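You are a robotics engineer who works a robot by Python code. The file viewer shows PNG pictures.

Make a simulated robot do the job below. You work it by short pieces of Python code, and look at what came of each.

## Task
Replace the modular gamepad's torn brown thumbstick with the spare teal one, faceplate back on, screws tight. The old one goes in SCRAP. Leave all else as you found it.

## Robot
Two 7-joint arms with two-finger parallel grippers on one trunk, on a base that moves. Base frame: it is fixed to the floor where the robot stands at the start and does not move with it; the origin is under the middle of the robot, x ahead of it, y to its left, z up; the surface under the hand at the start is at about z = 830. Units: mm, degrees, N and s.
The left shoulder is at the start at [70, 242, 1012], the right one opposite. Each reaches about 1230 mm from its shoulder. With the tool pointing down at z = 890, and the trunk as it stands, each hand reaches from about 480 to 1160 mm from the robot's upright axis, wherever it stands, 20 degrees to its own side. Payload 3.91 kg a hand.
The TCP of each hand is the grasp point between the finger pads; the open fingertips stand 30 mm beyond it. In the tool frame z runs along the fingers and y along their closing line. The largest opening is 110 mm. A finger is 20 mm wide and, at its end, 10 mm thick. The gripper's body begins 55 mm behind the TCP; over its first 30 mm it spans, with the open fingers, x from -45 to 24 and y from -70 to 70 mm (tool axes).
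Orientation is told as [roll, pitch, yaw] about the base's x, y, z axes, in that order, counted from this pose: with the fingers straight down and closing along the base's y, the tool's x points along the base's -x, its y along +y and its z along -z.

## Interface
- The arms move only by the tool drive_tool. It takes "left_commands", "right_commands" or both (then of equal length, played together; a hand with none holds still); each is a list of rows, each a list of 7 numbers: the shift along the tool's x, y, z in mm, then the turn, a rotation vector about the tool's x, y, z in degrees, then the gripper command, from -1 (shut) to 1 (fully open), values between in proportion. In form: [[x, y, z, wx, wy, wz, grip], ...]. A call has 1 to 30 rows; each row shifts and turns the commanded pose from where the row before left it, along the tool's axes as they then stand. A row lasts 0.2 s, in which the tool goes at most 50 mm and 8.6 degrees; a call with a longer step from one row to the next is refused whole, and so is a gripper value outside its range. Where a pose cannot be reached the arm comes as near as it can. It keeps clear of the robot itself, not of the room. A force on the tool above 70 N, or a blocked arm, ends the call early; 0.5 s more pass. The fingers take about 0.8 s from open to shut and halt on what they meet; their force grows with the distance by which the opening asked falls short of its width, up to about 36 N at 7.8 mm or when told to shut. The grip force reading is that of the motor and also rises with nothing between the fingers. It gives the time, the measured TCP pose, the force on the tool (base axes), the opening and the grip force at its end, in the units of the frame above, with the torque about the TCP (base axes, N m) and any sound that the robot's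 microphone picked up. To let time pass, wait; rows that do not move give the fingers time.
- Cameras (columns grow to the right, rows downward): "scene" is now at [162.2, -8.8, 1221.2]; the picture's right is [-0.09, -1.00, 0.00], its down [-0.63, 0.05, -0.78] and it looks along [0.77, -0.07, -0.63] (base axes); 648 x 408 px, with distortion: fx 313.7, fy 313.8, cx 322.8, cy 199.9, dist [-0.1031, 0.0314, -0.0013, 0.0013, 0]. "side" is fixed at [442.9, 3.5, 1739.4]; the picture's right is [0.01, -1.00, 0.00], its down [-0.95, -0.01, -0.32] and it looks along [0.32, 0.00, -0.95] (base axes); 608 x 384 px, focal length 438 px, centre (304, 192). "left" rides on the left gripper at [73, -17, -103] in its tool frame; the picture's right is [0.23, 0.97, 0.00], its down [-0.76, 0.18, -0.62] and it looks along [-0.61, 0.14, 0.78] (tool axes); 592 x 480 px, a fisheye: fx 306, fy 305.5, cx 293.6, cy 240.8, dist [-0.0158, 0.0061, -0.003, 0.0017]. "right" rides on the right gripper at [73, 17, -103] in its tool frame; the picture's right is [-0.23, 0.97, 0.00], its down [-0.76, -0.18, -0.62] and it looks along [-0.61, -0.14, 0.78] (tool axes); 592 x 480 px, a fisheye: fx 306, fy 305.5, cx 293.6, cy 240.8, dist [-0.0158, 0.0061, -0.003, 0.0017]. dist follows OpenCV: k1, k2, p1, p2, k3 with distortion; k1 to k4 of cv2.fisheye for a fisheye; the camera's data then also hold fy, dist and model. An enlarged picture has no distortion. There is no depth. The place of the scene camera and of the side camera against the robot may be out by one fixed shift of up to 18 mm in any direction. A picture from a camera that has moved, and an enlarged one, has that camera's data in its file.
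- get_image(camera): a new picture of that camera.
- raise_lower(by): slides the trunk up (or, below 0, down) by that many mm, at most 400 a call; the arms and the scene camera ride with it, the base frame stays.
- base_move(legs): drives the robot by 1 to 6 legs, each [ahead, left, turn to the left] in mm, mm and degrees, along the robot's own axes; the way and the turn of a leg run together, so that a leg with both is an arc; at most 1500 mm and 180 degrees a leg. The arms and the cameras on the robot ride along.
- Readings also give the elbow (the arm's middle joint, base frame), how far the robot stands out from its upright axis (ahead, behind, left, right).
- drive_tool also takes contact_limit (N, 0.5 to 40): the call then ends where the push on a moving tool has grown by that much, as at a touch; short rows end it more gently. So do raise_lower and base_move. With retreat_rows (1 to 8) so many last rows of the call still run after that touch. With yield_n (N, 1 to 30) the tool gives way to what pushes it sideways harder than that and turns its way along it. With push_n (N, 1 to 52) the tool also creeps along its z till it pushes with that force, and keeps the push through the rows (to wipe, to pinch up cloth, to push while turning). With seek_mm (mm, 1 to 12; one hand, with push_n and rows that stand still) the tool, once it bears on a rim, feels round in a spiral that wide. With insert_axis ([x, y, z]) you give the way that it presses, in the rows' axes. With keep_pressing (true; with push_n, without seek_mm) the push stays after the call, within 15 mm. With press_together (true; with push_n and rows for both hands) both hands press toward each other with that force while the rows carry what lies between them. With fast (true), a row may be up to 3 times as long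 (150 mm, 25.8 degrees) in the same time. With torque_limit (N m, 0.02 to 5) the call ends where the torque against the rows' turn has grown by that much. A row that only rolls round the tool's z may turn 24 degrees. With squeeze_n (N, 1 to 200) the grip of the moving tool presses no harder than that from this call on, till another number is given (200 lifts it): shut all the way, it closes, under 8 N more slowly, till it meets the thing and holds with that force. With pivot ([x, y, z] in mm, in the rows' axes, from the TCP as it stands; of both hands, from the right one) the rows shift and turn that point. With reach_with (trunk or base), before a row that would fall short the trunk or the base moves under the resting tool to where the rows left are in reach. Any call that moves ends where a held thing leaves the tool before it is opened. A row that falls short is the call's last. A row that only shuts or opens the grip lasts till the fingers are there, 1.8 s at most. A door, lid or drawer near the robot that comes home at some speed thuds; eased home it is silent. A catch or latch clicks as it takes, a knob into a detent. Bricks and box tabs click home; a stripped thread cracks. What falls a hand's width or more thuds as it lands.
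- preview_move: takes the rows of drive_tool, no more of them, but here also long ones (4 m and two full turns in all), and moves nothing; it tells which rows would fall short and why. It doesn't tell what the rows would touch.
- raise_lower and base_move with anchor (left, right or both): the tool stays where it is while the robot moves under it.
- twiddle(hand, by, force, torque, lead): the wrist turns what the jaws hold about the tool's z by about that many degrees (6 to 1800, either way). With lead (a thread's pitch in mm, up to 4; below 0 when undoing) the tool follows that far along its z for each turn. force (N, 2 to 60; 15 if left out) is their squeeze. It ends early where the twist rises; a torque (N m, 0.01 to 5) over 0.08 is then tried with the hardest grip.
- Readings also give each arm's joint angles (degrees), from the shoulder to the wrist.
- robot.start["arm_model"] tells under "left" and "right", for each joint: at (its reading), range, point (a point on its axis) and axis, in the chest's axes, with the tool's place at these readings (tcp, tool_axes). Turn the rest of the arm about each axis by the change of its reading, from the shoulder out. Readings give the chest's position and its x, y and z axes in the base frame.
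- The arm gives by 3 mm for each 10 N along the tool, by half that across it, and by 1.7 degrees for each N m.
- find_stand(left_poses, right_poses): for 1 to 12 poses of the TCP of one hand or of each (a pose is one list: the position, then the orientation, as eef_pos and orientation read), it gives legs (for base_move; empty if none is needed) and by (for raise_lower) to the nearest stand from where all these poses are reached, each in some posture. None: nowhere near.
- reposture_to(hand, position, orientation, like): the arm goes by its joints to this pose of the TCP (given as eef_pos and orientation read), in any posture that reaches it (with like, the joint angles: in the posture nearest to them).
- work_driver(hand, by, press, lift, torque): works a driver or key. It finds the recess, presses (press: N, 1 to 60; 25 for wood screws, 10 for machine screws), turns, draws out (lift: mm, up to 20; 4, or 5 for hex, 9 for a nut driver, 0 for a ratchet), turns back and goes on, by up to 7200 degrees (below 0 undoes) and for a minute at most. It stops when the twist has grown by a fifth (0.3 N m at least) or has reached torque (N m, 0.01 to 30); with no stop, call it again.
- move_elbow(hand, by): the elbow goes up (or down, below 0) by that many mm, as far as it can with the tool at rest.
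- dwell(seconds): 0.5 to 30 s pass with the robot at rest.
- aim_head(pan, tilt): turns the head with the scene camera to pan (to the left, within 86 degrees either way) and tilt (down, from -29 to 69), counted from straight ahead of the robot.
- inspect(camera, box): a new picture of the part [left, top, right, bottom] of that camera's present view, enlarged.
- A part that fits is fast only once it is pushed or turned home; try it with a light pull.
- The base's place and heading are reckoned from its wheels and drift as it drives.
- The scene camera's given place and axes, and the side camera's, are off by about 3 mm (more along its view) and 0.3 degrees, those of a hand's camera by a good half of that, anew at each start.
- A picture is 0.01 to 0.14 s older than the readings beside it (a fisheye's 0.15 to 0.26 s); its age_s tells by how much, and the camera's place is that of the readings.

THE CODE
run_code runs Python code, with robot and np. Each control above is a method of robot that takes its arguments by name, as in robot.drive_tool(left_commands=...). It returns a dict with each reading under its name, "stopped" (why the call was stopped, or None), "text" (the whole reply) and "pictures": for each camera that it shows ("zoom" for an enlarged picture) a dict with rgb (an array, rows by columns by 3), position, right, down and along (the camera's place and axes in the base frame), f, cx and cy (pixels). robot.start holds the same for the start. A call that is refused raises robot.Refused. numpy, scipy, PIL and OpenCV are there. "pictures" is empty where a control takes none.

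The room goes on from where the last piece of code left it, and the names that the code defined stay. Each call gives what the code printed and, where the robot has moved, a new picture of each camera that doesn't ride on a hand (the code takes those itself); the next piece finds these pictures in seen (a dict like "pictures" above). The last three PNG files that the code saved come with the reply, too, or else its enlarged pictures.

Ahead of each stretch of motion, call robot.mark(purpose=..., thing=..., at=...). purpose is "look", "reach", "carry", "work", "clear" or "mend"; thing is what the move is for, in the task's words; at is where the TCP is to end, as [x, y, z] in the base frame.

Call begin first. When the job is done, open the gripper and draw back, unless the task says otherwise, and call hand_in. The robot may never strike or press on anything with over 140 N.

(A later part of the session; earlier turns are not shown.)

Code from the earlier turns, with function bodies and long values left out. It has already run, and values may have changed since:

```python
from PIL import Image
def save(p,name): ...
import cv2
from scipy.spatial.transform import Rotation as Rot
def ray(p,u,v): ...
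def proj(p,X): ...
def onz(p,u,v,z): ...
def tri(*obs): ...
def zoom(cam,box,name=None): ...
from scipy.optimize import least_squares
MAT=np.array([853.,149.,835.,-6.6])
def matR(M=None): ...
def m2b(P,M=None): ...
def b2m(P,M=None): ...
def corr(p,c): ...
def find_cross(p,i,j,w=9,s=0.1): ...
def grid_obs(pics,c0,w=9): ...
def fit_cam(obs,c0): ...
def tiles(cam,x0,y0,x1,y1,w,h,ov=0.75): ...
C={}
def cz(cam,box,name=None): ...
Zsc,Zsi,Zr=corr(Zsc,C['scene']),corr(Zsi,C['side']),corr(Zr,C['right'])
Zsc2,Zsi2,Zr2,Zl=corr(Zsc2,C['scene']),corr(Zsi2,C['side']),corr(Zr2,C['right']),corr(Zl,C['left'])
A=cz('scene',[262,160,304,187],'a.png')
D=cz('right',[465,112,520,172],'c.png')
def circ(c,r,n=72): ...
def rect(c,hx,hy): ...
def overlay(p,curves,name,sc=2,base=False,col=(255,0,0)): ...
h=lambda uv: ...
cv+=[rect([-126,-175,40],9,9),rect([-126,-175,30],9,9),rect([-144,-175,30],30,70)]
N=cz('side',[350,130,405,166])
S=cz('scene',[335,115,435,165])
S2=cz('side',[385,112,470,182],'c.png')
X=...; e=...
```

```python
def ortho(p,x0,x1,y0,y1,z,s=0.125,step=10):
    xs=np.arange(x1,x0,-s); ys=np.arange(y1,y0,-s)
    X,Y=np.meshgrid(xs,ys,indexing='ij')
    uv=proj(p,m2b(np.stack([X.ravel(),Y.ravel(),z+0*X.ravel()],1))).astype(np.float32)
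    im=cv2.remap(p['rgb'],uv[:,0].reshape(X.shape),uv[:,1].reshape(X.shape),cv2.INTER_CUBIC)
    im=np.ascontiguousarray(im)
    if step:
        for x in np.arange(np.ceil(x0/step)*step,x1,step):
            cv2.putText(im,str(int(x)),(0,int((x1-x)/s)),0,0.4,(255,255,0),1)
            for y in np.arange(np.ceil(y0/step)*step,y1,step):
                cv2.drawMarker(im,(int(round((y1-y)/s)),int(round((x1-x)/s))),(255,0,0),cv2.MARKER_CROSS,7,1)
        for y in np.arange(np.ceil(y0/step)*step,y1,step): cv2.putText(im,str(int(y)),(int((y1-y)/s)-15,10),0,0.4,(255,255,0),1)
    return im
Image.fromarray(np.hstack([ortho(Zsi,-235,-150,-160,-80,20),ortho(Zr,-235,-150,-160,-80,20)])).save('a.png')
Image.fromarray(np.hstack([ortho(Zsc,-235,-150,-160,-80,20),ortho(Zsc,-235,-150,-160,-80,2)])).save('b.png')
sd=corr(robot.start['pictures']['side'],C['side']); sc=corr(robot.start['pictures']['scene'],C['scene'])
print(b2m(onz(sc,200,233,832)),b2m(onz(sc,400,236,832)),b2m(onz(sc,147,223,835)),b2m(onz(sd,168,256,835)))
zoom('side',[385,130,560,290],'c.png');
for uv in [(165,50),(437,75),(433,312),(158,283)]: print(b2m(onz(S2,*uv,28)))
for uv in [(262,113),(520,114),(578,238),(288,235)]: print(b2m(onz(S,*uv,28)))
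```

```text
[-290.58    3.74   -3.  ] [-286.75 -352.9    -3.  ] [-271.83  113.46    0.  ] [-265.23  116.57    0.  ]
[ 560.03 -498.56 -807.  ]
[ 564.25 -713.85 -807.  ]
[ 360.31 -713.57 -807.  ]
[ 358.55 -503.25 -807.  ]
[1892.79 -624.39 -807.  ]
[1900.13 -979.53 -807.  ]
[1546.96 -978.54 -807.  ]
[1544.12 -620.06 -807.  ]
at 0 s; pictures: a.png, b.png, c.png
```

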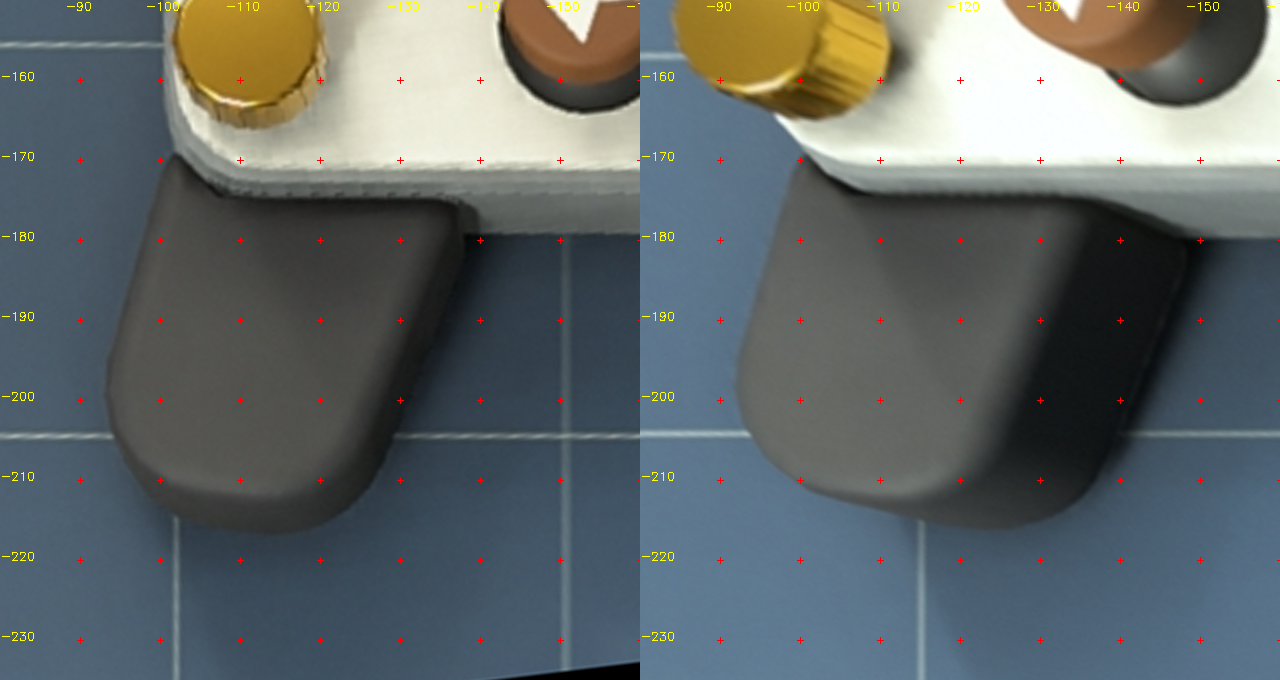

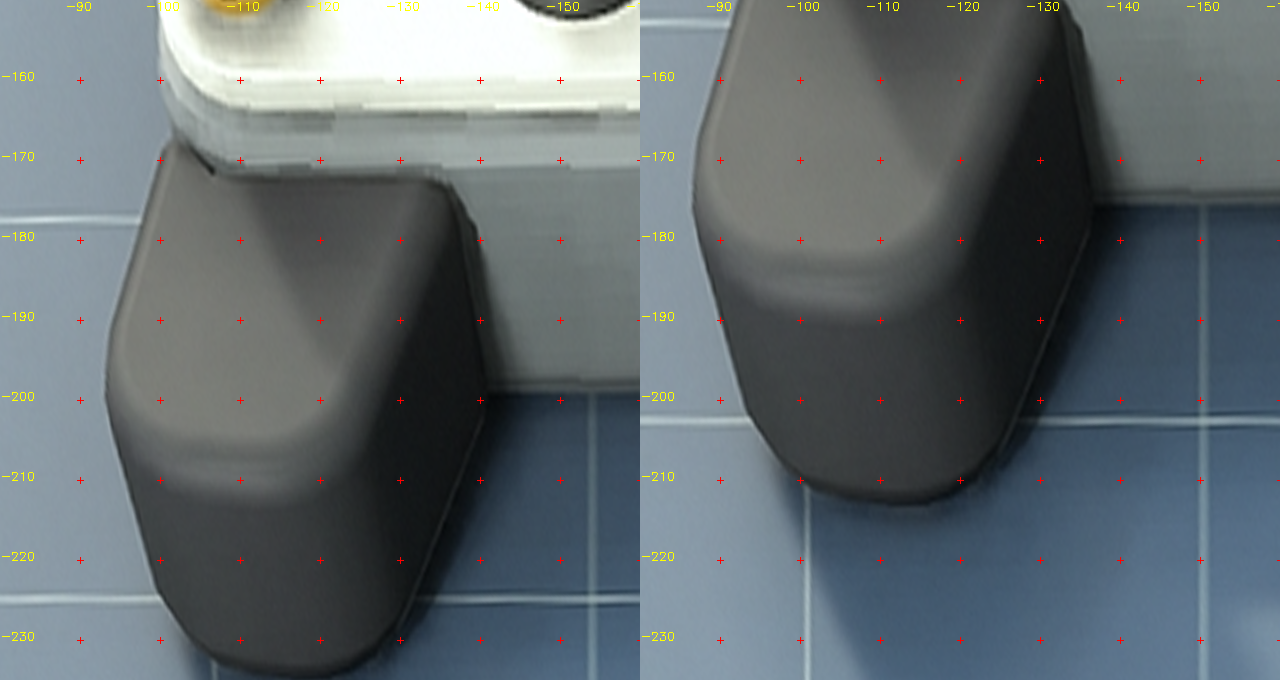

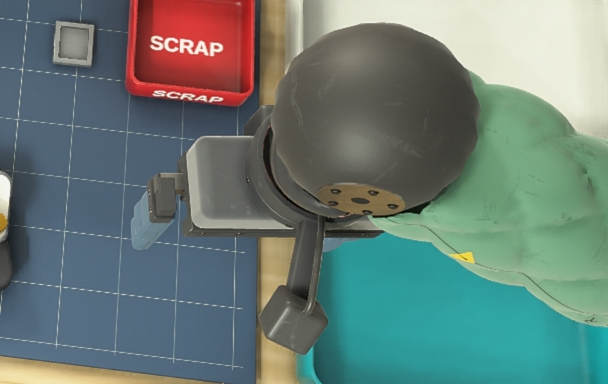

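```python
from scipy.spatial.transform import Slerp
R0=np.diag([-1.,1,-1])
def RfromO(o): return Rot.from_euler('xyz',o,degrees=True).as_matrix()@R0
def OfromR(R): return Rot.from_matrix(R@R0.T).as_euler('xyz',degrees=True)
ST=dict(robot.start); GR={'left':1.,'right':1.}
def pose(hand): return np.array(ST[hand+'_eef_pos'],float),RfromO(ST[hand+'_orientation'])
def gw(w): return float(np.clip(w/55.-1,-1,1))
def upd(r,show=('left','right')):
    for k,v in r.items():
        if k!='pictures': ST[k]=v
    for hnd in show:
        print(hnd,'p',np.array(ST[hnd+'_eef_pos']),'o',np.array(ST[hnd+'_orientation']),'F',np.array(ST[hnd+'_wrist_force']),'T',np.array(ST[hnd+'_ft_torque']),'w',ST[hnd+'_grip_width'],'gf',ST[hnd+'_finger_force'])
    ex=[l for l in r['text'].split('\n') if not l.startswith(('left_','right_','trunk travel','robot x','stands out','chest','head pan'))]
    print(' | '.join(ex),'| stopped:',r['stopped'])
    return r
def path(P0,Rs,wps,g0,v=45,w=8,blend=30,n=None,ramp=2.0):
    """wps: list of (pos,R or None,grip or None); rounded corners, eased ends"""
    Ps=[np.array(P0,float)];Rl=[Rs];Gs=[g0]
    for p,R,g in wps:
        Ps.append(np.array(p,float));Rl.append(Rl[-1] if R is None else R);Gs.append(Gs[-1] if g is None else g)
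    Ps=np.array(Ps);K=len(Ps)-1
    u=np.linspace(0,K,400*K+1); D=np.stack([np.interp(u,range(K+1),Ps[:,k]) for k in range(3)],1)
    L=np.maximum(np.linalg.norm(np.diff(Ps,axis=0),axis=1),1e-6)
    bl=np.broadcast_to(blend,(max(K-1,1),))
    for k in range(1,K):
        a=min(bl[k-1]/L[k-1],0.5 if k>1 else 1);b=min(bl[k-1]/L[k],0.5 if k<K-1 else 1)
        if a+b<1e-6: continue
        m=(u>=k-a)&(u<=k+b);t=np.where(u[m]<k,0.5*(u[m]-(k-a))/a,0.5+0.5*(u[m]-k)/b)[:,None]
        D[m]=(1-t)**2*(Ps[k]+a*(Ps[k-1]-Ps[k]))+2*t*(1-t)*Ps[k]+t**2*(Ps[k]+b*(Ps[k+1]-Ps[k]))
    sl=Slerp(range(K+1),Rot.from_matrix(np.array(Rl)));RR=sl(u)
    c=np.maximum(np.linalg.norm(np.diff(D,axis=0),axis=1)/v,np.degrees((RR[:-1].inv()*RR[1:]).magnitude())/w)+1e-9
    c=np.r_[0,np.cumsum(c)]
    if n is None: n=int(np.ceil(c[-1]+ramp))
    tt=np.linspace(0,n,50*n+1);rp=min(max(n-c[-1],ramp),n/2)
    vel=np.minimum(1,np.minimum(tt,n-tt)/rp);s=np.r_[0,np.cumsum((vel[1:]+vel[:-1])/2)];s=s/s[-1]*c[-1]
    uu=np.clip(np.interp(s[::50],c,u),0,K)
    PP=np.stack([np.interp(uu,u,D[:,k]) for k in range(3)],1);RM=sl(uu).as_matrix();GG=np.interp(uu,range(K+1),Gs)
    rows=[[*map(float,RM[i].T@(PP[i+1]-PP[i])),*map(float,np.degrees(Rot.from_matrix(RM[i].T@RM[i+1]).as_rotvec())),float(GG[i+1])] for i in range(n)]
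    return rows,PP,RM
def plan(hand,wps,**k): return path(*pose(hand),wps,GR[hand],**k)
def drive(hand,rows,**k):
    r=robot.drive_tool(**{hand+'_commands':rows},**k); GR[hand]=rows[-1][6]; return upd(r)
def go(hand,wps,opts={},**k): return drive(hand,plan(hand,wps,**k)[0],**opts)
def Rdown(yaw): return RfromO([0,0,yaw])
RL=RfromO([0,-55,-24.4]); tipL=m2b([-182,-116.4,12.5]); holdL=tipL-30*RL[:,2]; preL=holdL-42*RL[:,2]
print(holdL,preL)
wl=[(preL-50*RL[:,2]+[20,10,50],RL,gw(56)),(preL,RL,gw(56))]
rowsL,PP,RM=plan('left',wl,blend=80)
for p,R in zip(PP,RM): print(b2m(p+30*R[:,2]),b2m(p+R@[73,-17,-103]))
sR=m2b([-161,-237,43.5]); sL=m2b([-161,-113,43.5])
wr=[(sR+[0,0,110],Rdown(-6.6),gw(32)),(sR+[0,0,45],None,None)]
rowsR,_,_=plan('right',wr,n=len(rowsL),blend=50)
print(robot.preview_move(left_commands=rowsL+[[0,0,42,0,0,0,0]],right_commands=rowsR+[[0,0,22,0,0,0,0]])['text'])
for a in(60,90,-60,-90):
    print(a,robot.preview_move(right_commands=rowsR+[[0,0,22,0,0,0,0],[0,0,0,0,0,a,0]])['text'])
```

```text
[636.45  64.44 864.71] [605.12  78.65 888.8 ]
[  1.22 129.1  168.3 ] [-69.11 103.84 301.43]
[ -4.1  124.36 166.79] [-77.6  100.04 298.37]
[-20.07 110.1  162.35] [-102.79   88.75  288.87]
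[-46.67  86.27 155.25] [-143.73   70.31  272.  ]
[-77.71  58.41 147.47] [-189.63   49.33  250.9 ]
[-108.95   30.39  140.15] [-233.52   28.72  228.39]
[-140.46    2.2   133.28] [-275.22    8.36  204.76]
[-172.31  -26.11  126.81] [-314.59  -11.89  180.3 ]
[-199.96  -53.11  117.38] [-346.96  -30.74  151.98]
[-215.8   -76.63   98.43] [-364.59  -46.71  114.91]
[-220.14  -95.53   65.3 ] [-368.94  -65.61   81.78]
[-216.59 -103.61   43.78] [-365.39  -73.69   60.27]
[-214.76 -105.88   36.59] [-363.55  -75.96   53.08]
every row is in reach
60 every row is in reach
90 every row is in reach
-60 every row is in reach
-90 right hand would fall short: row 14 (row 14: joint 7 at its end (1 is at the shoulder); short by 0.0 mm and 13.0 degrees; another posture of the arm reaches the last pose; with reach_with the robot looks for a place from which the rows are in reach)
at 0 s; pictures: scene, side
```

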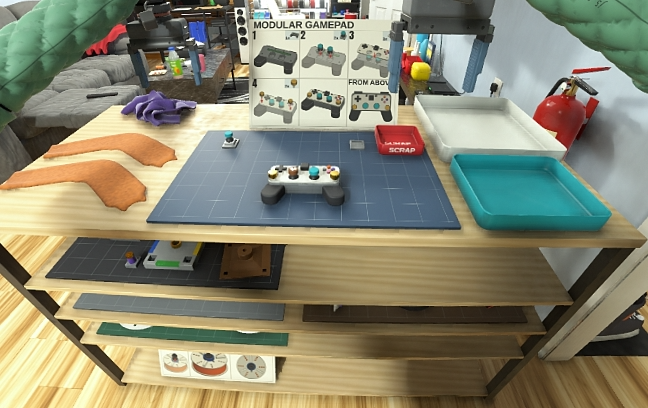

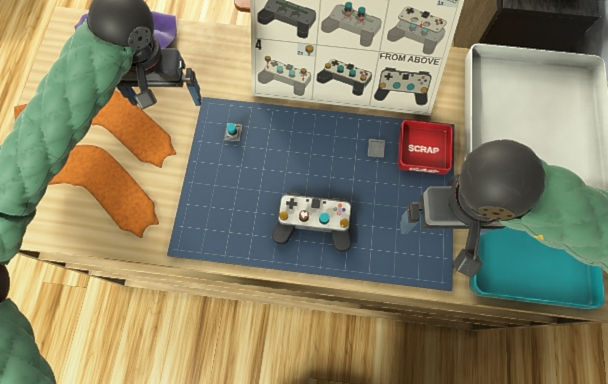

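```python
wr=[(sR+[0,0,110],Rdown(-22),gw(30)),(sR+[0,0,42],None,None)]
rowsR,_,_=plan('right',wr,n=len(rowsL),blend=50)
robot.mark(purpose='reach',thing="gamepad's handle (left hand) and right screw (right hand)",at=list(map(float,sR+[0,0,23])))
r=robot.drive_tool(left_commands=rowsL,right_commands=rowsR);GR['left']=rowsL[-1][6];GR['right']=rowsR[-1][6];upd(r)
print(r['text'])
print(preL,sR+[0,0,42])
save(robot.get_image(camera='left')['pictures']['left'],'a.png');save(robot.get_image(camera='right')['pictures']['right'],'b.png')
```

```text
left p [604.   79.3 890.8] o [ -0.1 -54.9 -24.2] F [ 0.1 -0.2  1.1] T [-0.06 -0.03 -0.01] w 55.8 gf 0.0
right p [666.7 -69.2 922.1] o [  0.   0. -22.] F [-0.3  0.5  0.6] T [ 0.   -0.03 -0.01] w 29.8 gf 0.1
time_s: 3.5 | left joints allow a turn about the tool's z of: [290.0, -170.0] | right joints allow a turn about the tool's z of: [270.0, -90.0] | stopped: None
time_s: 3.5
left_eef_pos: [604.0, 79.3, 890.8]
left_orientation: [-0.1, -54.9, -24.2]
left_wrist_force: [0.1, -0.2, 1.1]
left_ft_torque: [-0.06, -0.03, -0.01]
left_grip_width: 55.8
left_finger_force: 0.0
left_joint angles: [75.3, 50.5, -75.6, 143.8, 35.7, -77.4, 69.0]
left_elbow: [430.5, 636.7, 926.5]
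right_eef_pos: [666.7, -69.2, 922.1]
right_orientation: [0.0, 0.0, -22.0]
right_wrist_force: [-0.3, 0.5, 0.6]
right_ft_torque: [0.0, -0.03, -0.01]
right_grip_width: 29.8
right_finger_force: 0.1
right_joint angles: [98.8, 38.1, -88.4, 115.2, -81.2, 93.3, -80.6]
right_elbow: [510.5, -547.3, 1080.1]
left joints allow a turn about the tool's z of: [290.0, -170.0]
right joints allow a turn about the tool's z of: [270.0, -90.0]
trunk travel left (down, up): [-457.0, 483.0]
robot x, y, heading: [1.5, 0.4, 0.0]
stands out: [718.0, 270.0, 724.0, 625.0]
chest position: [8.5, 1.1, 1011.9]
chest axes: [[1.0, -0.0001, -0.0089], [0.0001, 1.0, -0.0006], [0.0089, 0.0006, 1.0]]
head pan, tilt: [-5.0, 38.4]
[605.12  78.65 888.8 ] [665.83 -67.92 920.5 ]
at 3 s; pictures: scene, side, a.png, b.png
```

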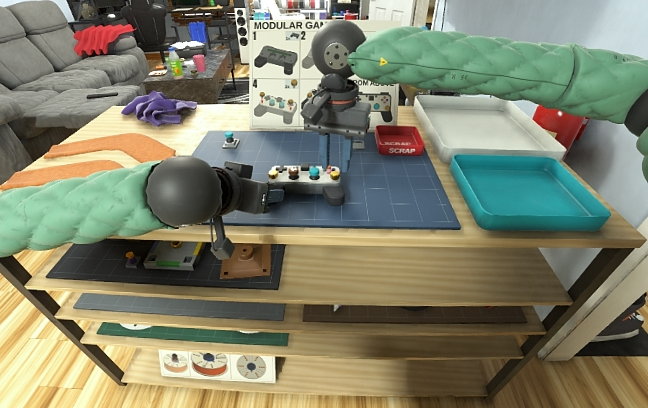

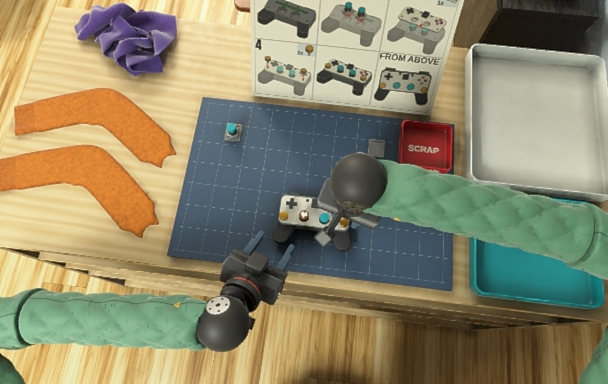

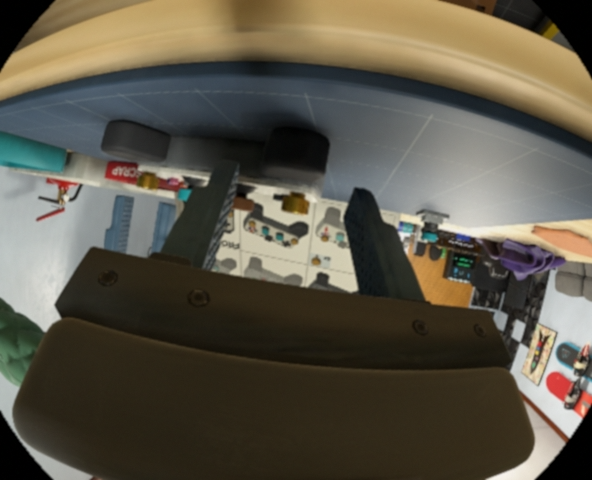

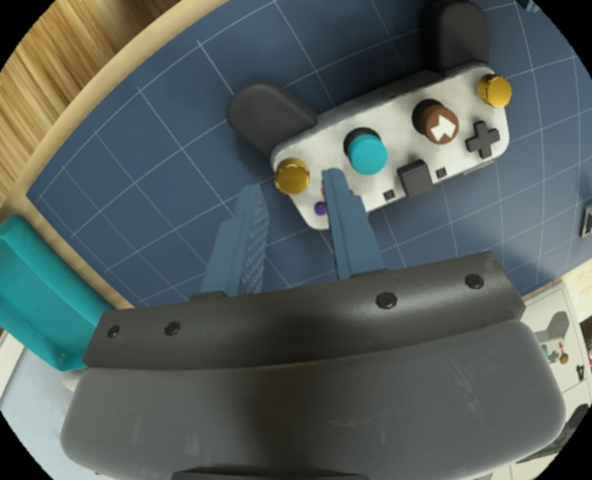

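```python
def recal(cam,box=None,c0=None,w=9):
    box=box or {'scene':(150,125,460,232,130,82),'side':(165,95,455,290,130,82),'right':(40,0,590,290,160,160),'left':(40,0,590,290,160,160)}[cam]
    t=tiles(cam,*box); c0=C[cam] if c0 is None else c0
    o=grid_obs(t,c0,w); c,res=fit_cam(o,c0)
    o=[x for x,e in zip(o,res) if np.abs(e).max()<0.6]; c,res=fit_cam(o,c)
    C[cam]=c; print(cam,len(set((i,j) for _,i,j,_ in o)),c,round(np.median(np.abs(res)),3))
    return t[0]
recal('scene'); pr=recal('right',c0=np.zeros(6))
def fingers(hand,w=None,d=np.zeros(3),zt=30):
    P,R=pose(hand); w=ST[hand+'_grip_width'] if w is None else w; out=[]
    for s in(1,-1):
        out.append(rect([0,s*(w/2+5),zt],10,5)@R.T+P+d)
        out.append(np.array([[10,s*w/2,0],[10,s*w/2,zt],[-10,s*w/2,zt],[-10,s*w/2,0]])@R.T+P+d)
    return out
A=cz('scene',[305,145,370,190]);B=cz('right',[215,125,385,295]);D=cz('side',[230,205,320,275])
overlay(A,fingers('right'),'a.png',base=True);overlay(B,fingers('right')+[m2b(c) for c in cv],'b.png',base=True);overlay(D,fingers('left'),'c.png',base=True)
```

```text
scene 45 [-10.93   9.91   1.99  -0.04  -0.42   0.01] 0.075
right 39 [ 0.93  1.37 -3.97  0.01  0.2  -0.03] 0.056
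at 3 s; pictures: a.png, b.png, c.png
```

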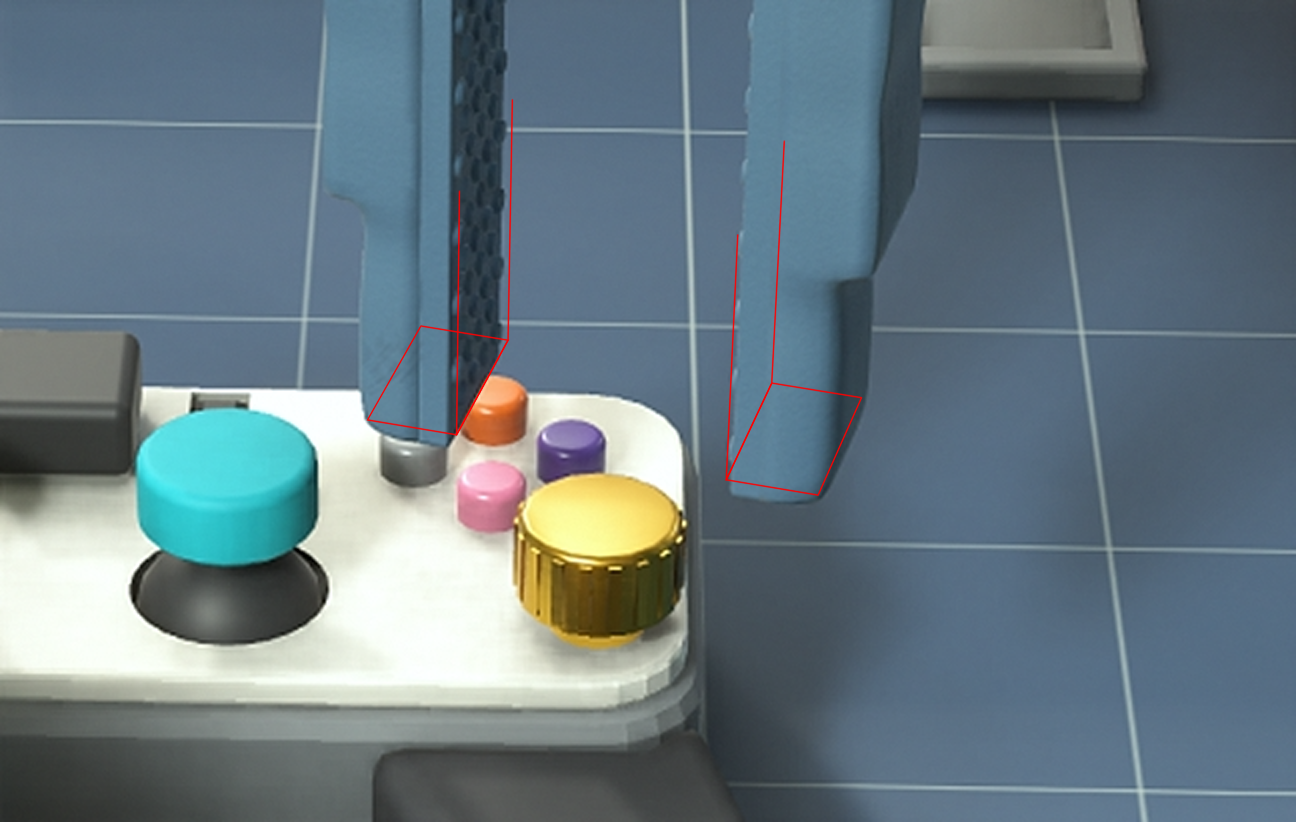

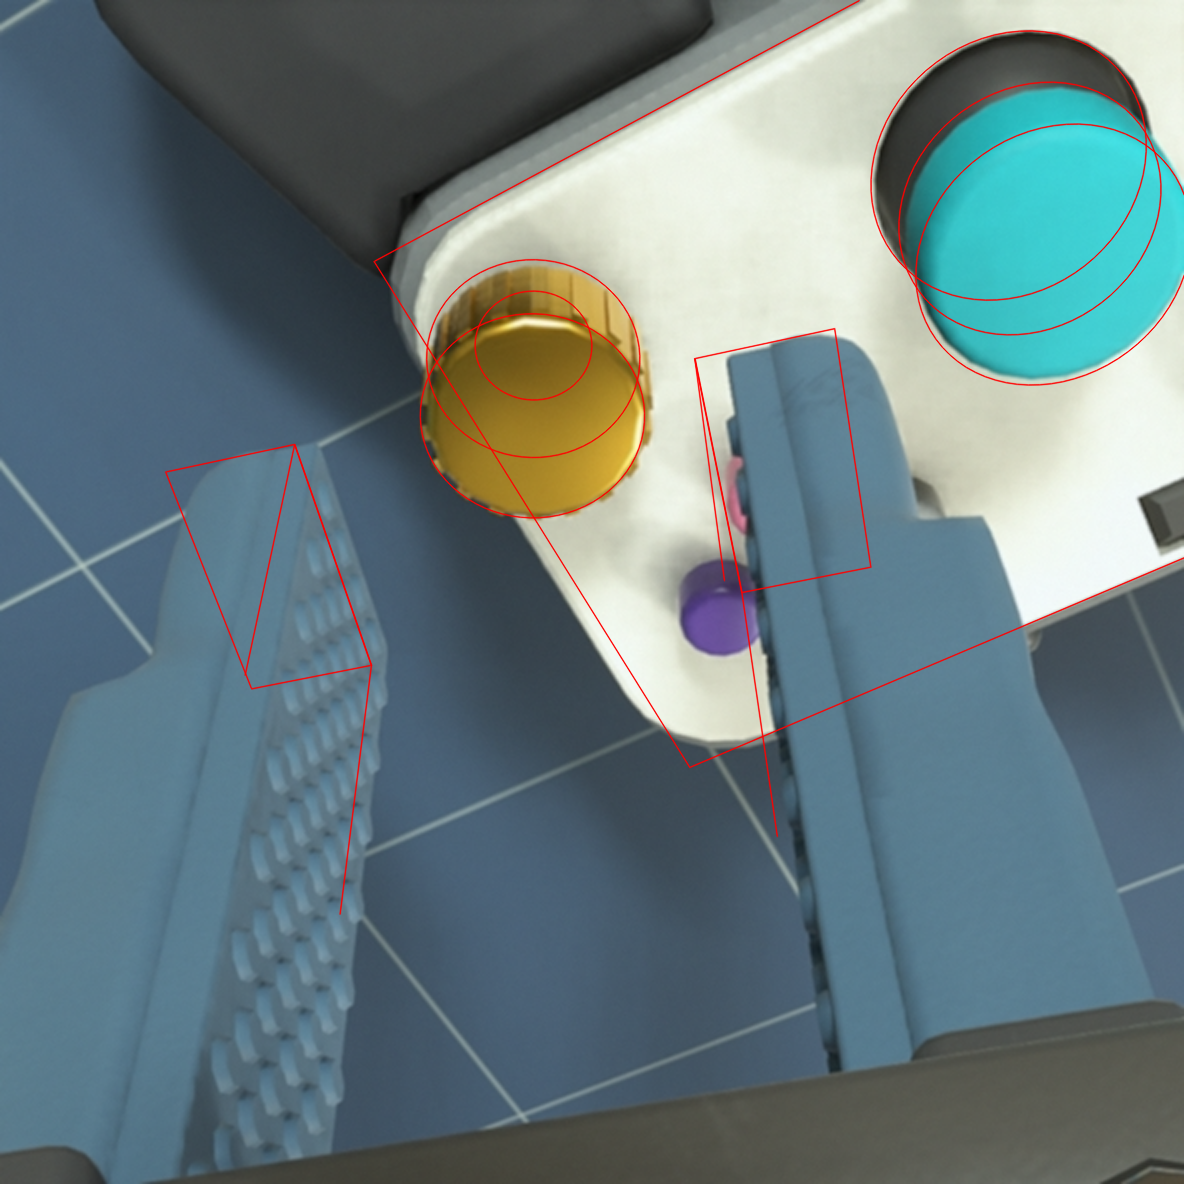

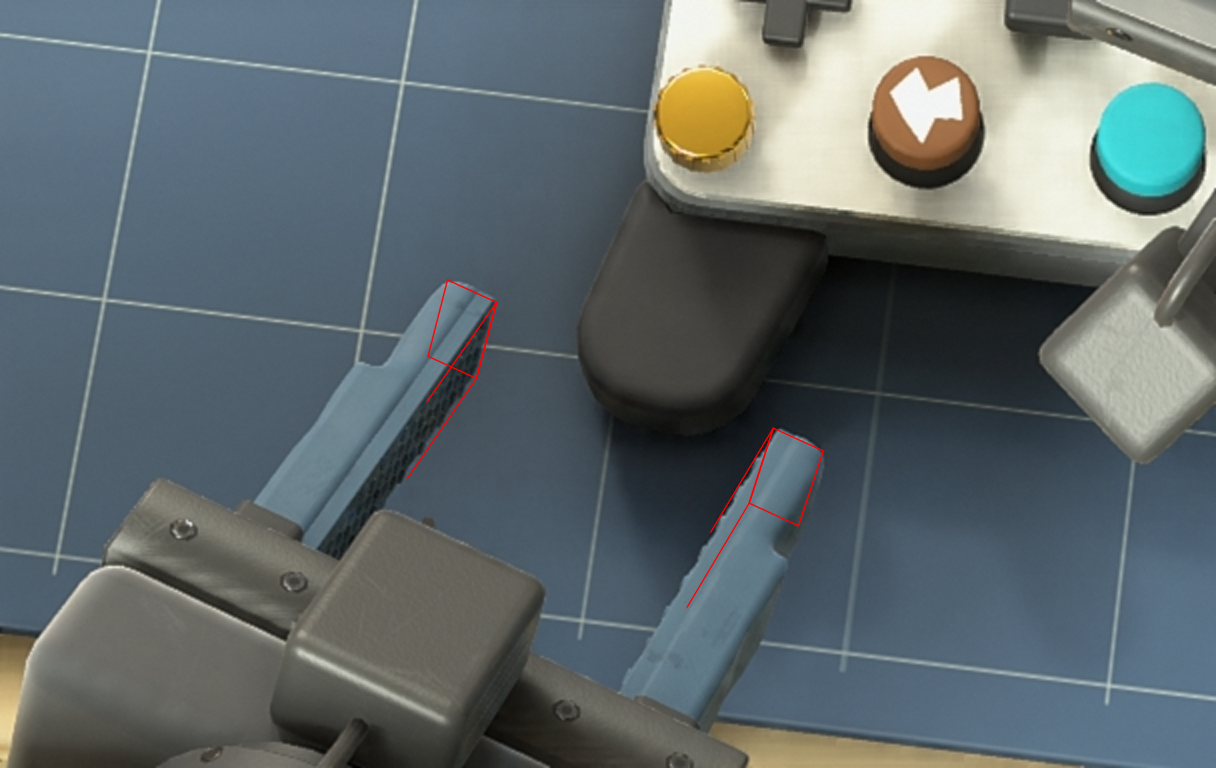

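```python
P,R=pose('right')
for a,b in [((447,446),(727,356)),((731,494),(319,444))]:
    X,e=tri((A,*h(a)),(B,*h(b)));print(b2m(X),R.T@(X-P),e)
print(R.T@(B['position']-P), R.T@(pr['position']-P))
pl=recal('left',box=(60,70,540,230,160,160),c0=np.zeros(6),w=12)
E=cz('left',[85,140,205,260]);overlay(E,fingers('right')+[m2b(c) for c in cv],'a.png',base=True)
overlay(A,fingers('right')+[m2b(c) for c in cv],'b.png',base=True)
```

```text
[-163.14 -219.79   53.84] [ 7.92 16.88 33.26] [0.33, 0.33]
[-170.99 -250.17   53.26] [  7.42 -14.49  33.84] [0.49, 0.49]
[ 72.    18.65 -99.73] [  72.35   17.04 -103.7 ]
left 6 [ 2.35  1.68 -1.39  0.08  0.04 -0.05] 0.026
at 3 s; pictures: a.png, b.png
```

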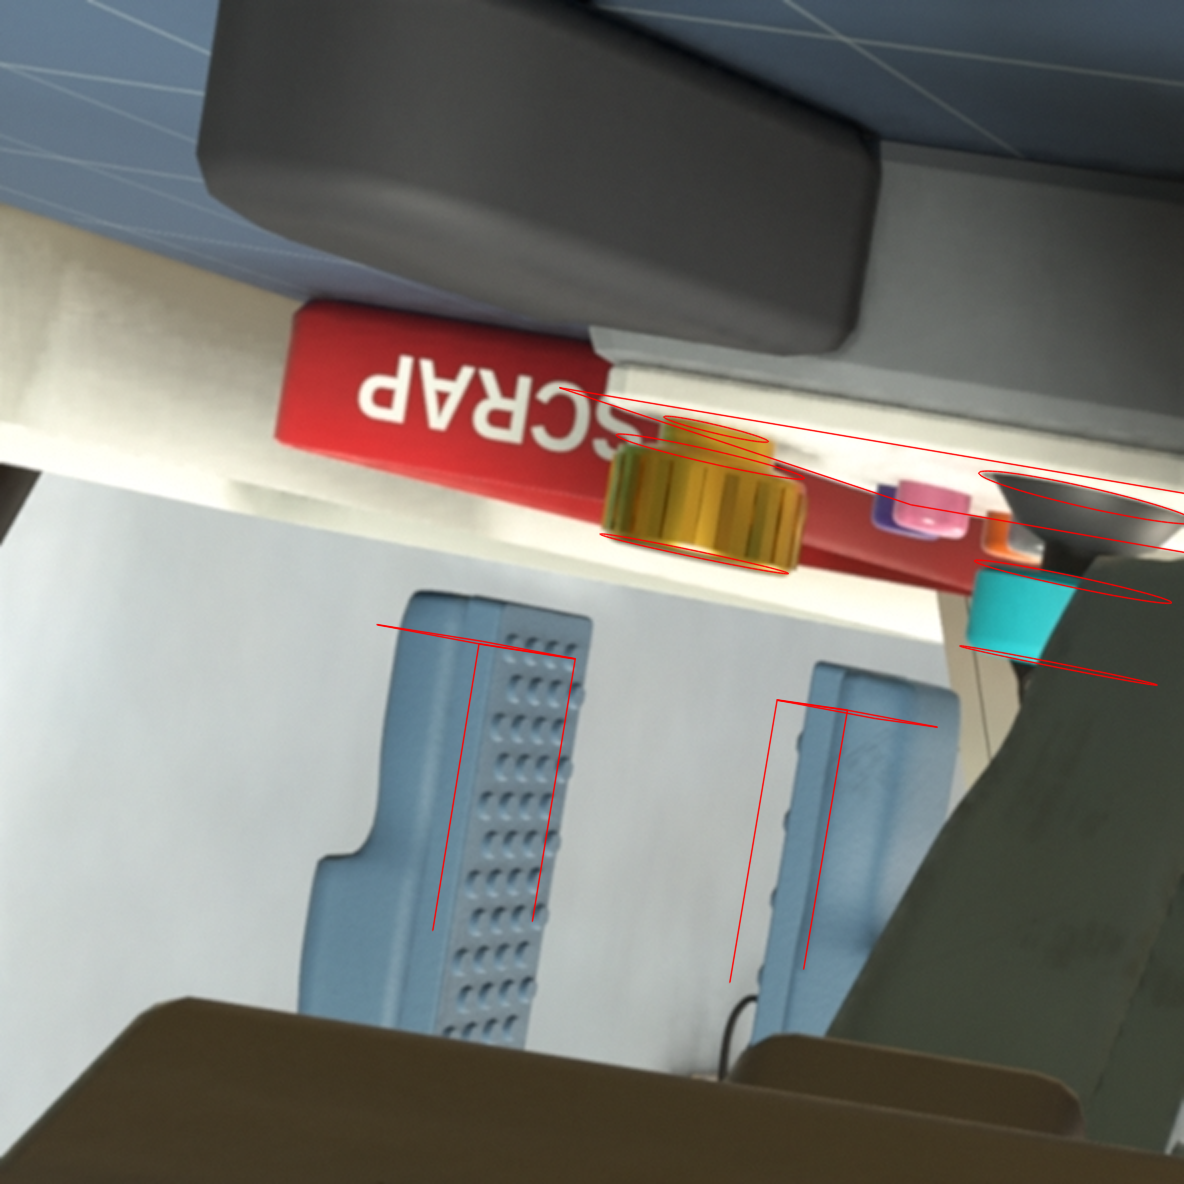

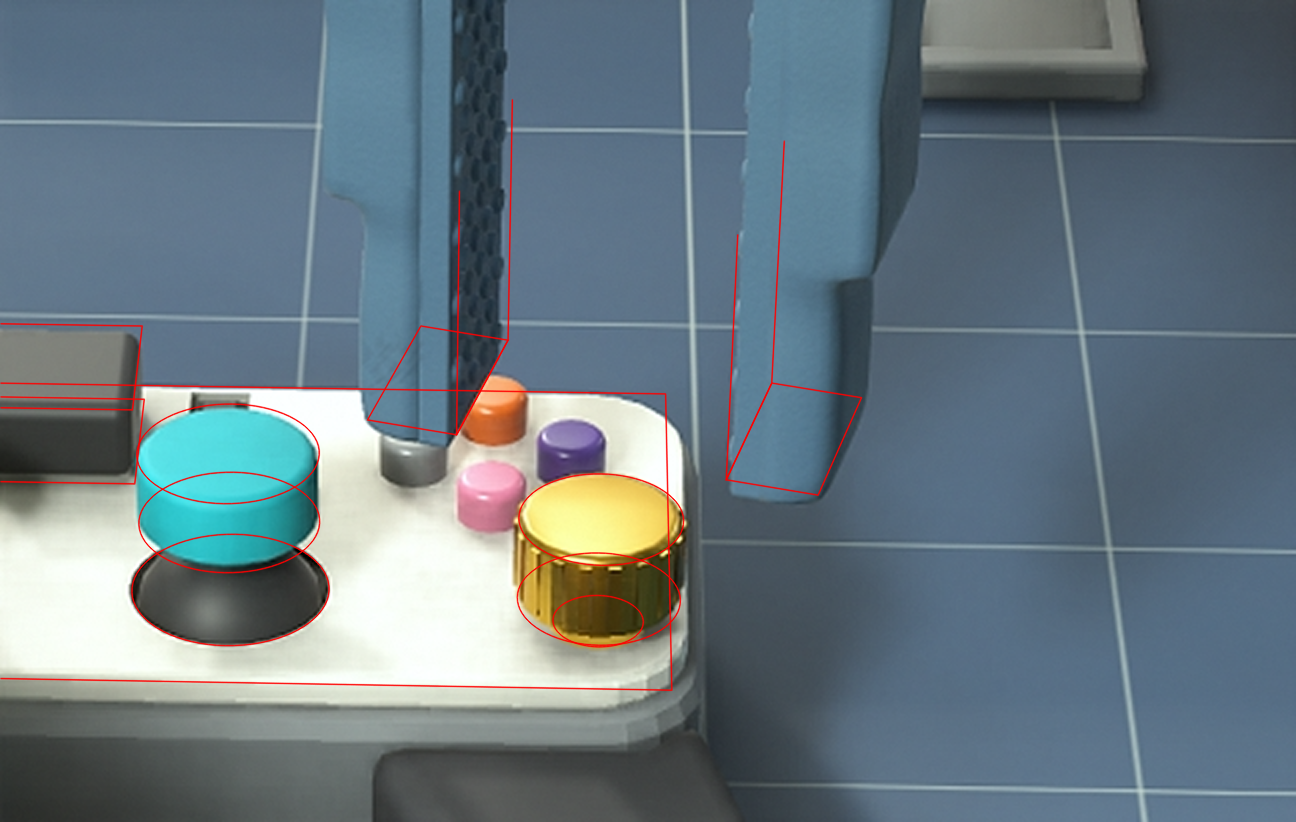

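```python
Xs=[]
for obs in [[(A,*h((447,446))),(B,*h((727,356))),(E,*h((815,661)))],[(A,*h((731,494))),(B,*h((319,444))),(E,*h((506,602)))],[(B,*h((387,645))),(E,*h((593,618)))]]:
    X,e=tri(*obs);print(b2m(X),R.T@(X-P),e);Xs.append(R.T@(X-P))
X=onz(A,*h((500,352)),835+53.5);print(R.T@(X-P))
def fitcirc(obs,x0,fix={}):
    names=['x','y','z','r'];free=[i for i,n in enumerate(names) if n not in fix]
    def full(v):
        q=np.array(x0,float);q[free]=v
        for n in fix:q[names.index(n)]=fix[n]
        return q
    def f(v):
        q=full(v);return [np.linalg.norm(b2m(onz(p,*uv,q[2]+MAT[2]))[:2]-q[:2])-q[3] for p,uv in obs]
    s=least_squares(f,np.array(x0,float)[free]);return full(s.x),np.abs(s.fun).max()
def mask(p,kind):
    hsv=cv2.cvtColor(p['rgb'],cv2.COLOR_RGB2HSV).astype(int);H,S_,V=hsv[...,0],hsv[...,1],hsv[...,2]
    return {'gold':(H>12)&(H<35)&(S_>110),'teal':(H>82)&(H<98)&(S_>110),'brown':(H>4)&(H<17)&(S_>80)}[kind]
# screw axis from the silhouettes' middles
X,e=tri((A,*h((600.5,556))),(B,*h((538,392))),(E,*h((704,506))));print(b2m(X),e)
```

```text
[-162.33 -219.88   52.73] [ 7.12 17.   34.37] [0.61, 0.42, 0.31]
[-170.54 -250.29   52.62] [  6.95 -14.49  34.48] [0.62, 0.49, 0.21]
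[-152.76 -255.01   52.29] [-11.44 -14.32  34.81] [0.02, 0.02]
[-12.84  16.56  33.6 ]
[-160.7  -236.94   38.32] [0.14, 0.29, 0.17]
at 3 s; pictures: none, as the robot has not moved
```

```python
HE=np.array([74.3,17.45,-103.7])
robot.mark(purpose='reach',thing="gamepad's left handle, to steady it",at=list(map(float,holdL)))
rows,_,_=plan('left',[(holdL+[-0.4,-0.3,1.5],RL,gw(46))],v=18)
r=drive('left',rows)
D=cz('side',[250,195,320,255]);overlay(D,fingers('left'),'a.png',base=True)
F=cz('left',[190,110,400,270]);Image.fromarray(F['rgb'][::-1,::-1]).save('b.png')
```

```text
left p [635.5  65.1 865.8] o [ -0.2 -54.9 -24.2] F [ 0.6  0.8 -0.6] T [ 0.    0.   -0.01] w 45.9 gf 0.0
right p [666.6 -69.2 922. ] o [  0.   0. -22.] F [-0.5  0.5  0.5] T [ 0.02  0.01 -0.03] w 29.8 gf 0.1
time_s: 4.9 | left joints allow a turn about the tool's z of: [300.0, -170.0] | stopped: None
at 5 s; pictures: scene, side, a.png, b.png
```

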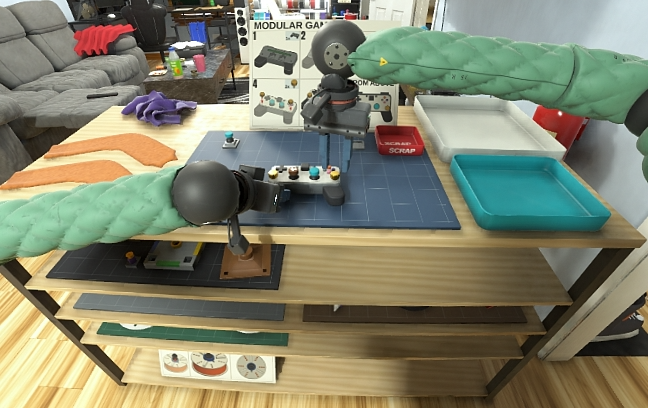

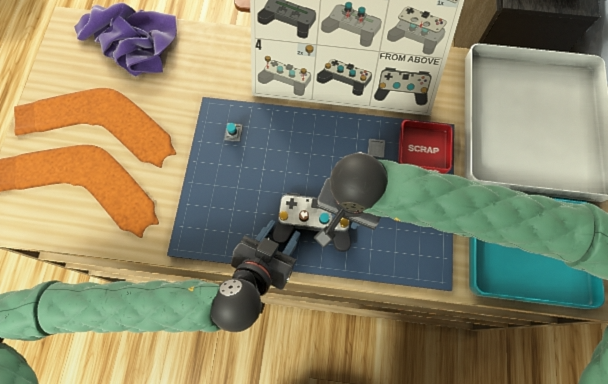

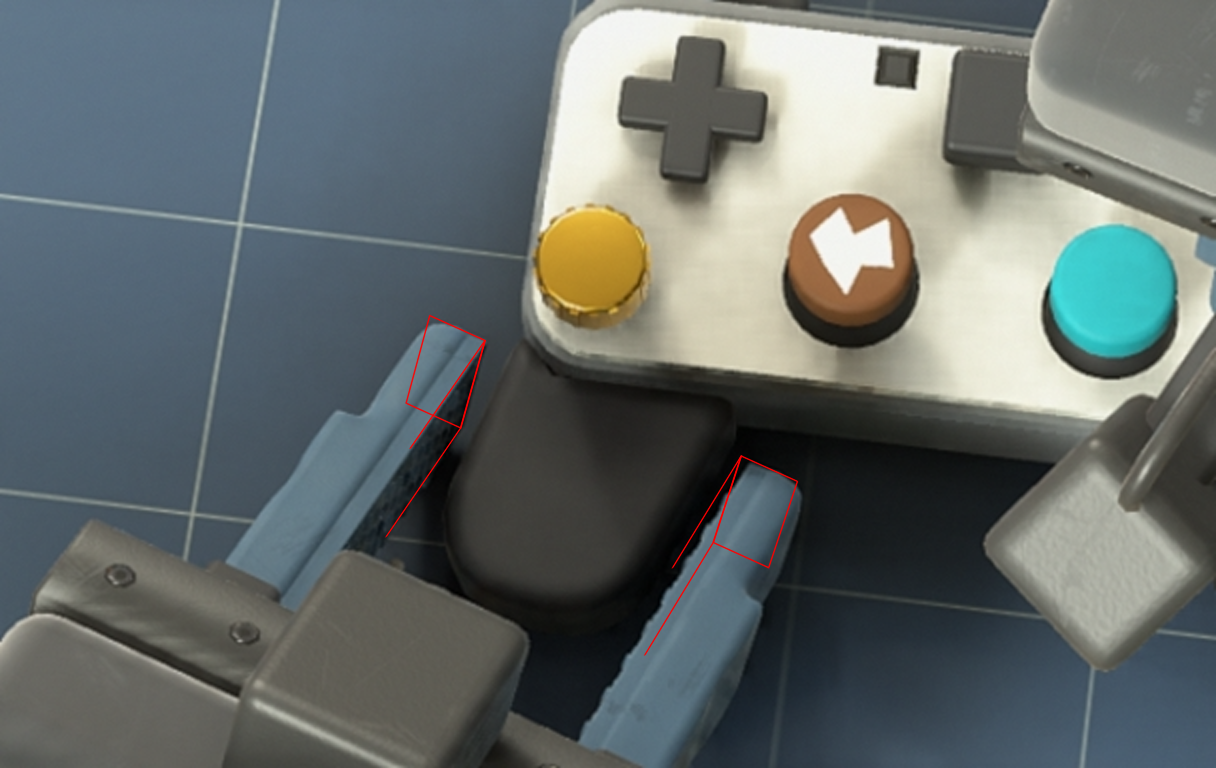

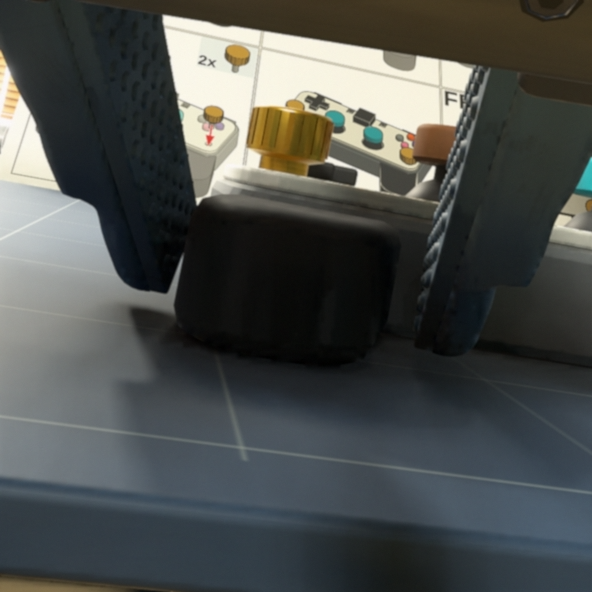

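```python
r=drive('left',[[0,0,0,0,0,0,-1]])
def truepose(box=None):
    p=recal('right',box=box); q=corr(p,C['right']); P,R=pose('right')
    Rt=Rot.from_rotvec(np.radians(C['right'][3:])).as_matrix()@R@dRm
    Pt=q['position']-Rt@HE
    print('true TCP (mat)',b2m(Pt),'tip',b2m(Pt+30*Rt[:,2]),'err',Pt-P,'o',OfromR(Rt))
    return Pt,Rt
dRm=R.T@Rot.from_rotvec(np.radians(C['right'][3:])).as_matrix().T@R
Pt,Rt=truepose()
B=cz('right',[255,55,525,240]);overlay(B,cv,'a.png')
E=cz('left',[60,110,220,270]);Image.fromarray(E['rgb'][::-1,::-1]).save('b.png')
```

```text
left p [635.3  65.  864.3] o [  0.  -55.3 -24.4] F [0.6 1.8 2. ] T [0.04 0.06 0.1 ] w 36.5 gf 36.3
right p [666.8 -69.1 921.9] o [  0.   0. -22.] F [ 0.1  0.4 -0.2] T [ 0.    0.01 -0.01] w 29.8 gf 0.0
time_s: 5.9 | left joints allow a turn about the tool's z of: [300.0, -170.0] | stopped: None
right 36 [-0.02  1.1  -2.4   0.02  0.15 -0.03] 0.059
true TCP (mat) [-158.19 -237.85   84.44] tip [-158.17 -237.84   54.44] err [ 1.72  0.01 -2.46] o [  0.03  -0.04 -22.  ]
at 6 s; pictures: scene, side, a.png, b.png
```

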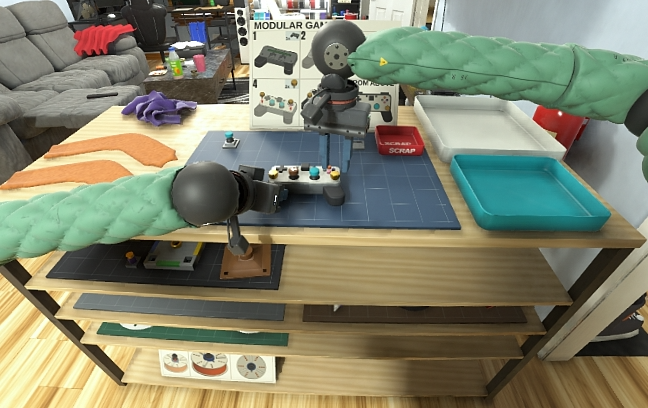

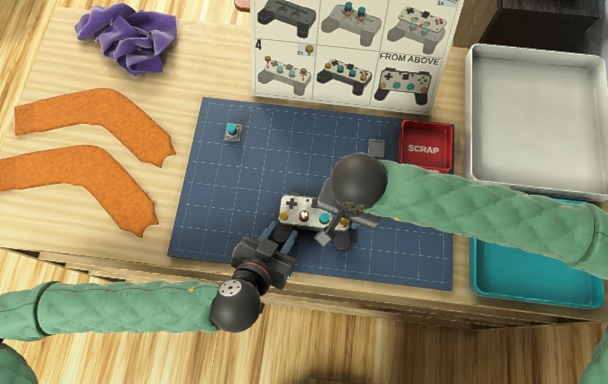

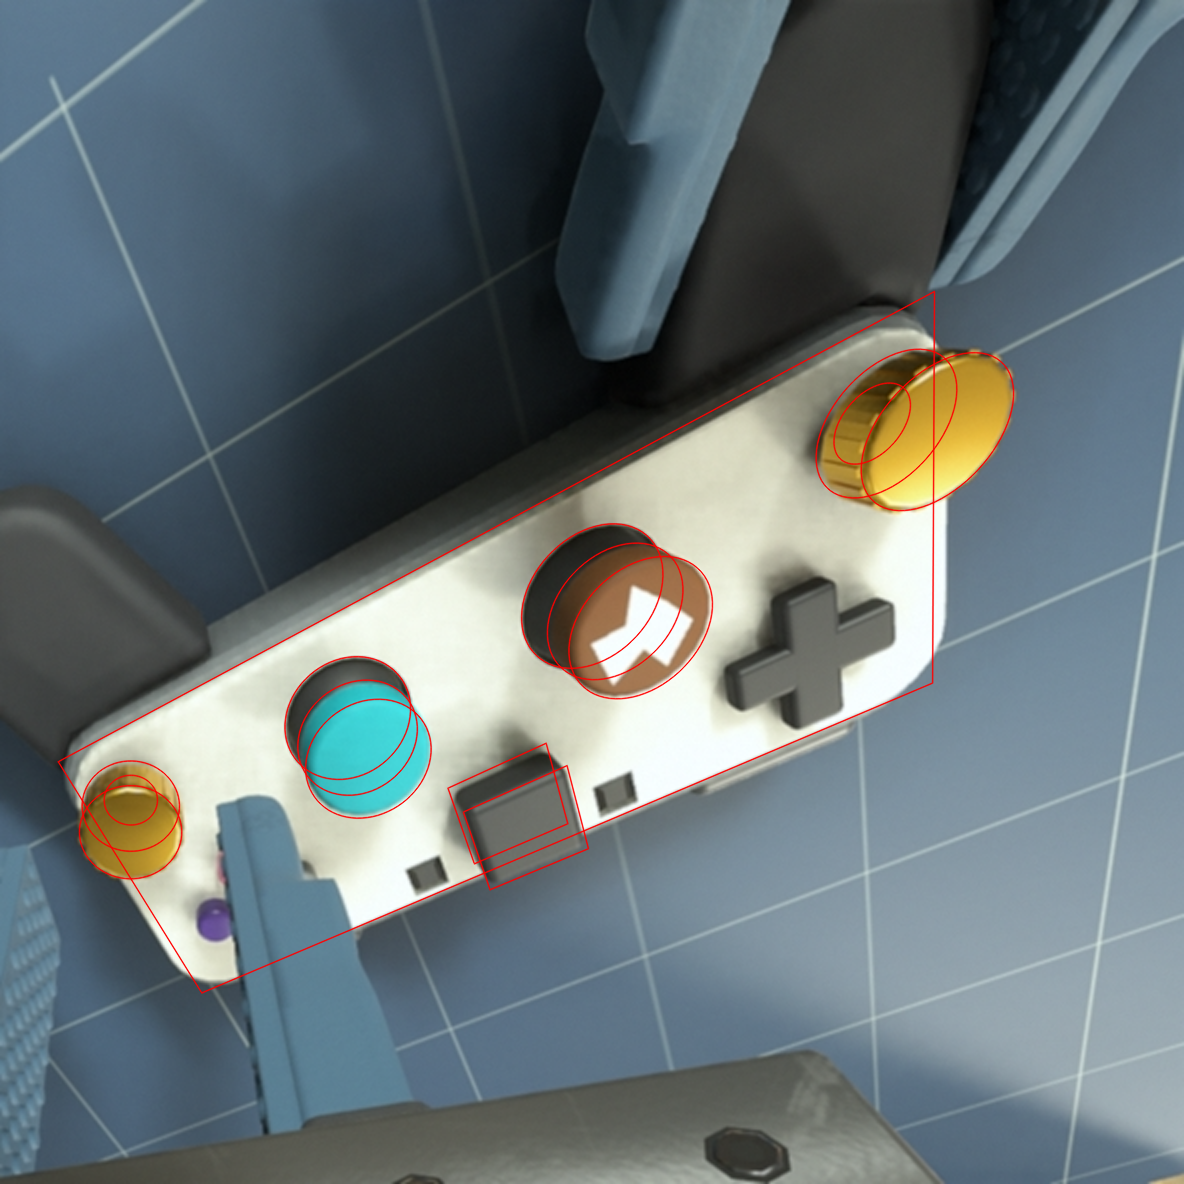

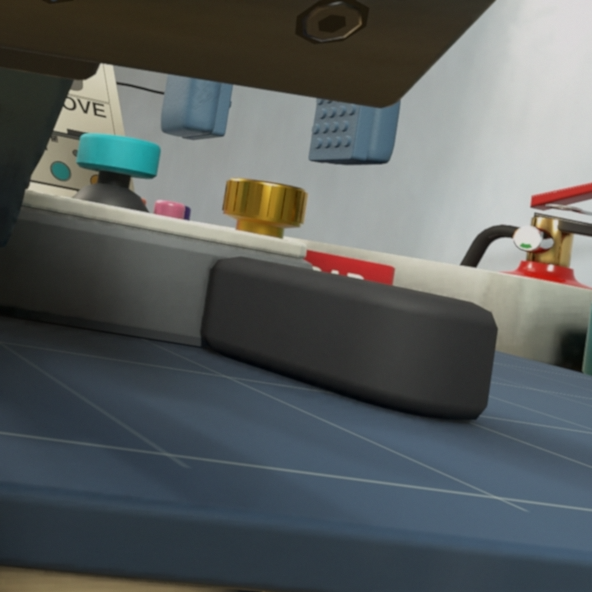

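```python
recal('scene');recal('left',box=(20,40,560,200,160,160),c0=np.zeros(6),w=12)
A=cz('scene',[305,145,370,190]);B=cz('right',[215,125,385,295]);E=cz('left',[70,160,190,280])
P,R=pose('right');fg=fingers('right',d=Pt-P)+[m2b(c) for c in cv]
overlay(A,fg,'a.png',base=True);overlay(B,fg,'b.png',base=True);overlay(E,fg,'c.png',base=True)
print(A['age_s'],B['age_s'],E['age_s'])
```

```text
scene 45 [-11.     9.84   2.16  -0.03  -0.42   0.01] 0.074
left 3 [ 2.35 -0.01 -0.94 -0.08  0.15 -0.07] 0.0
0.026 0.199 0.191
at 6 s; pictures: a.png, b.png, c.png
```

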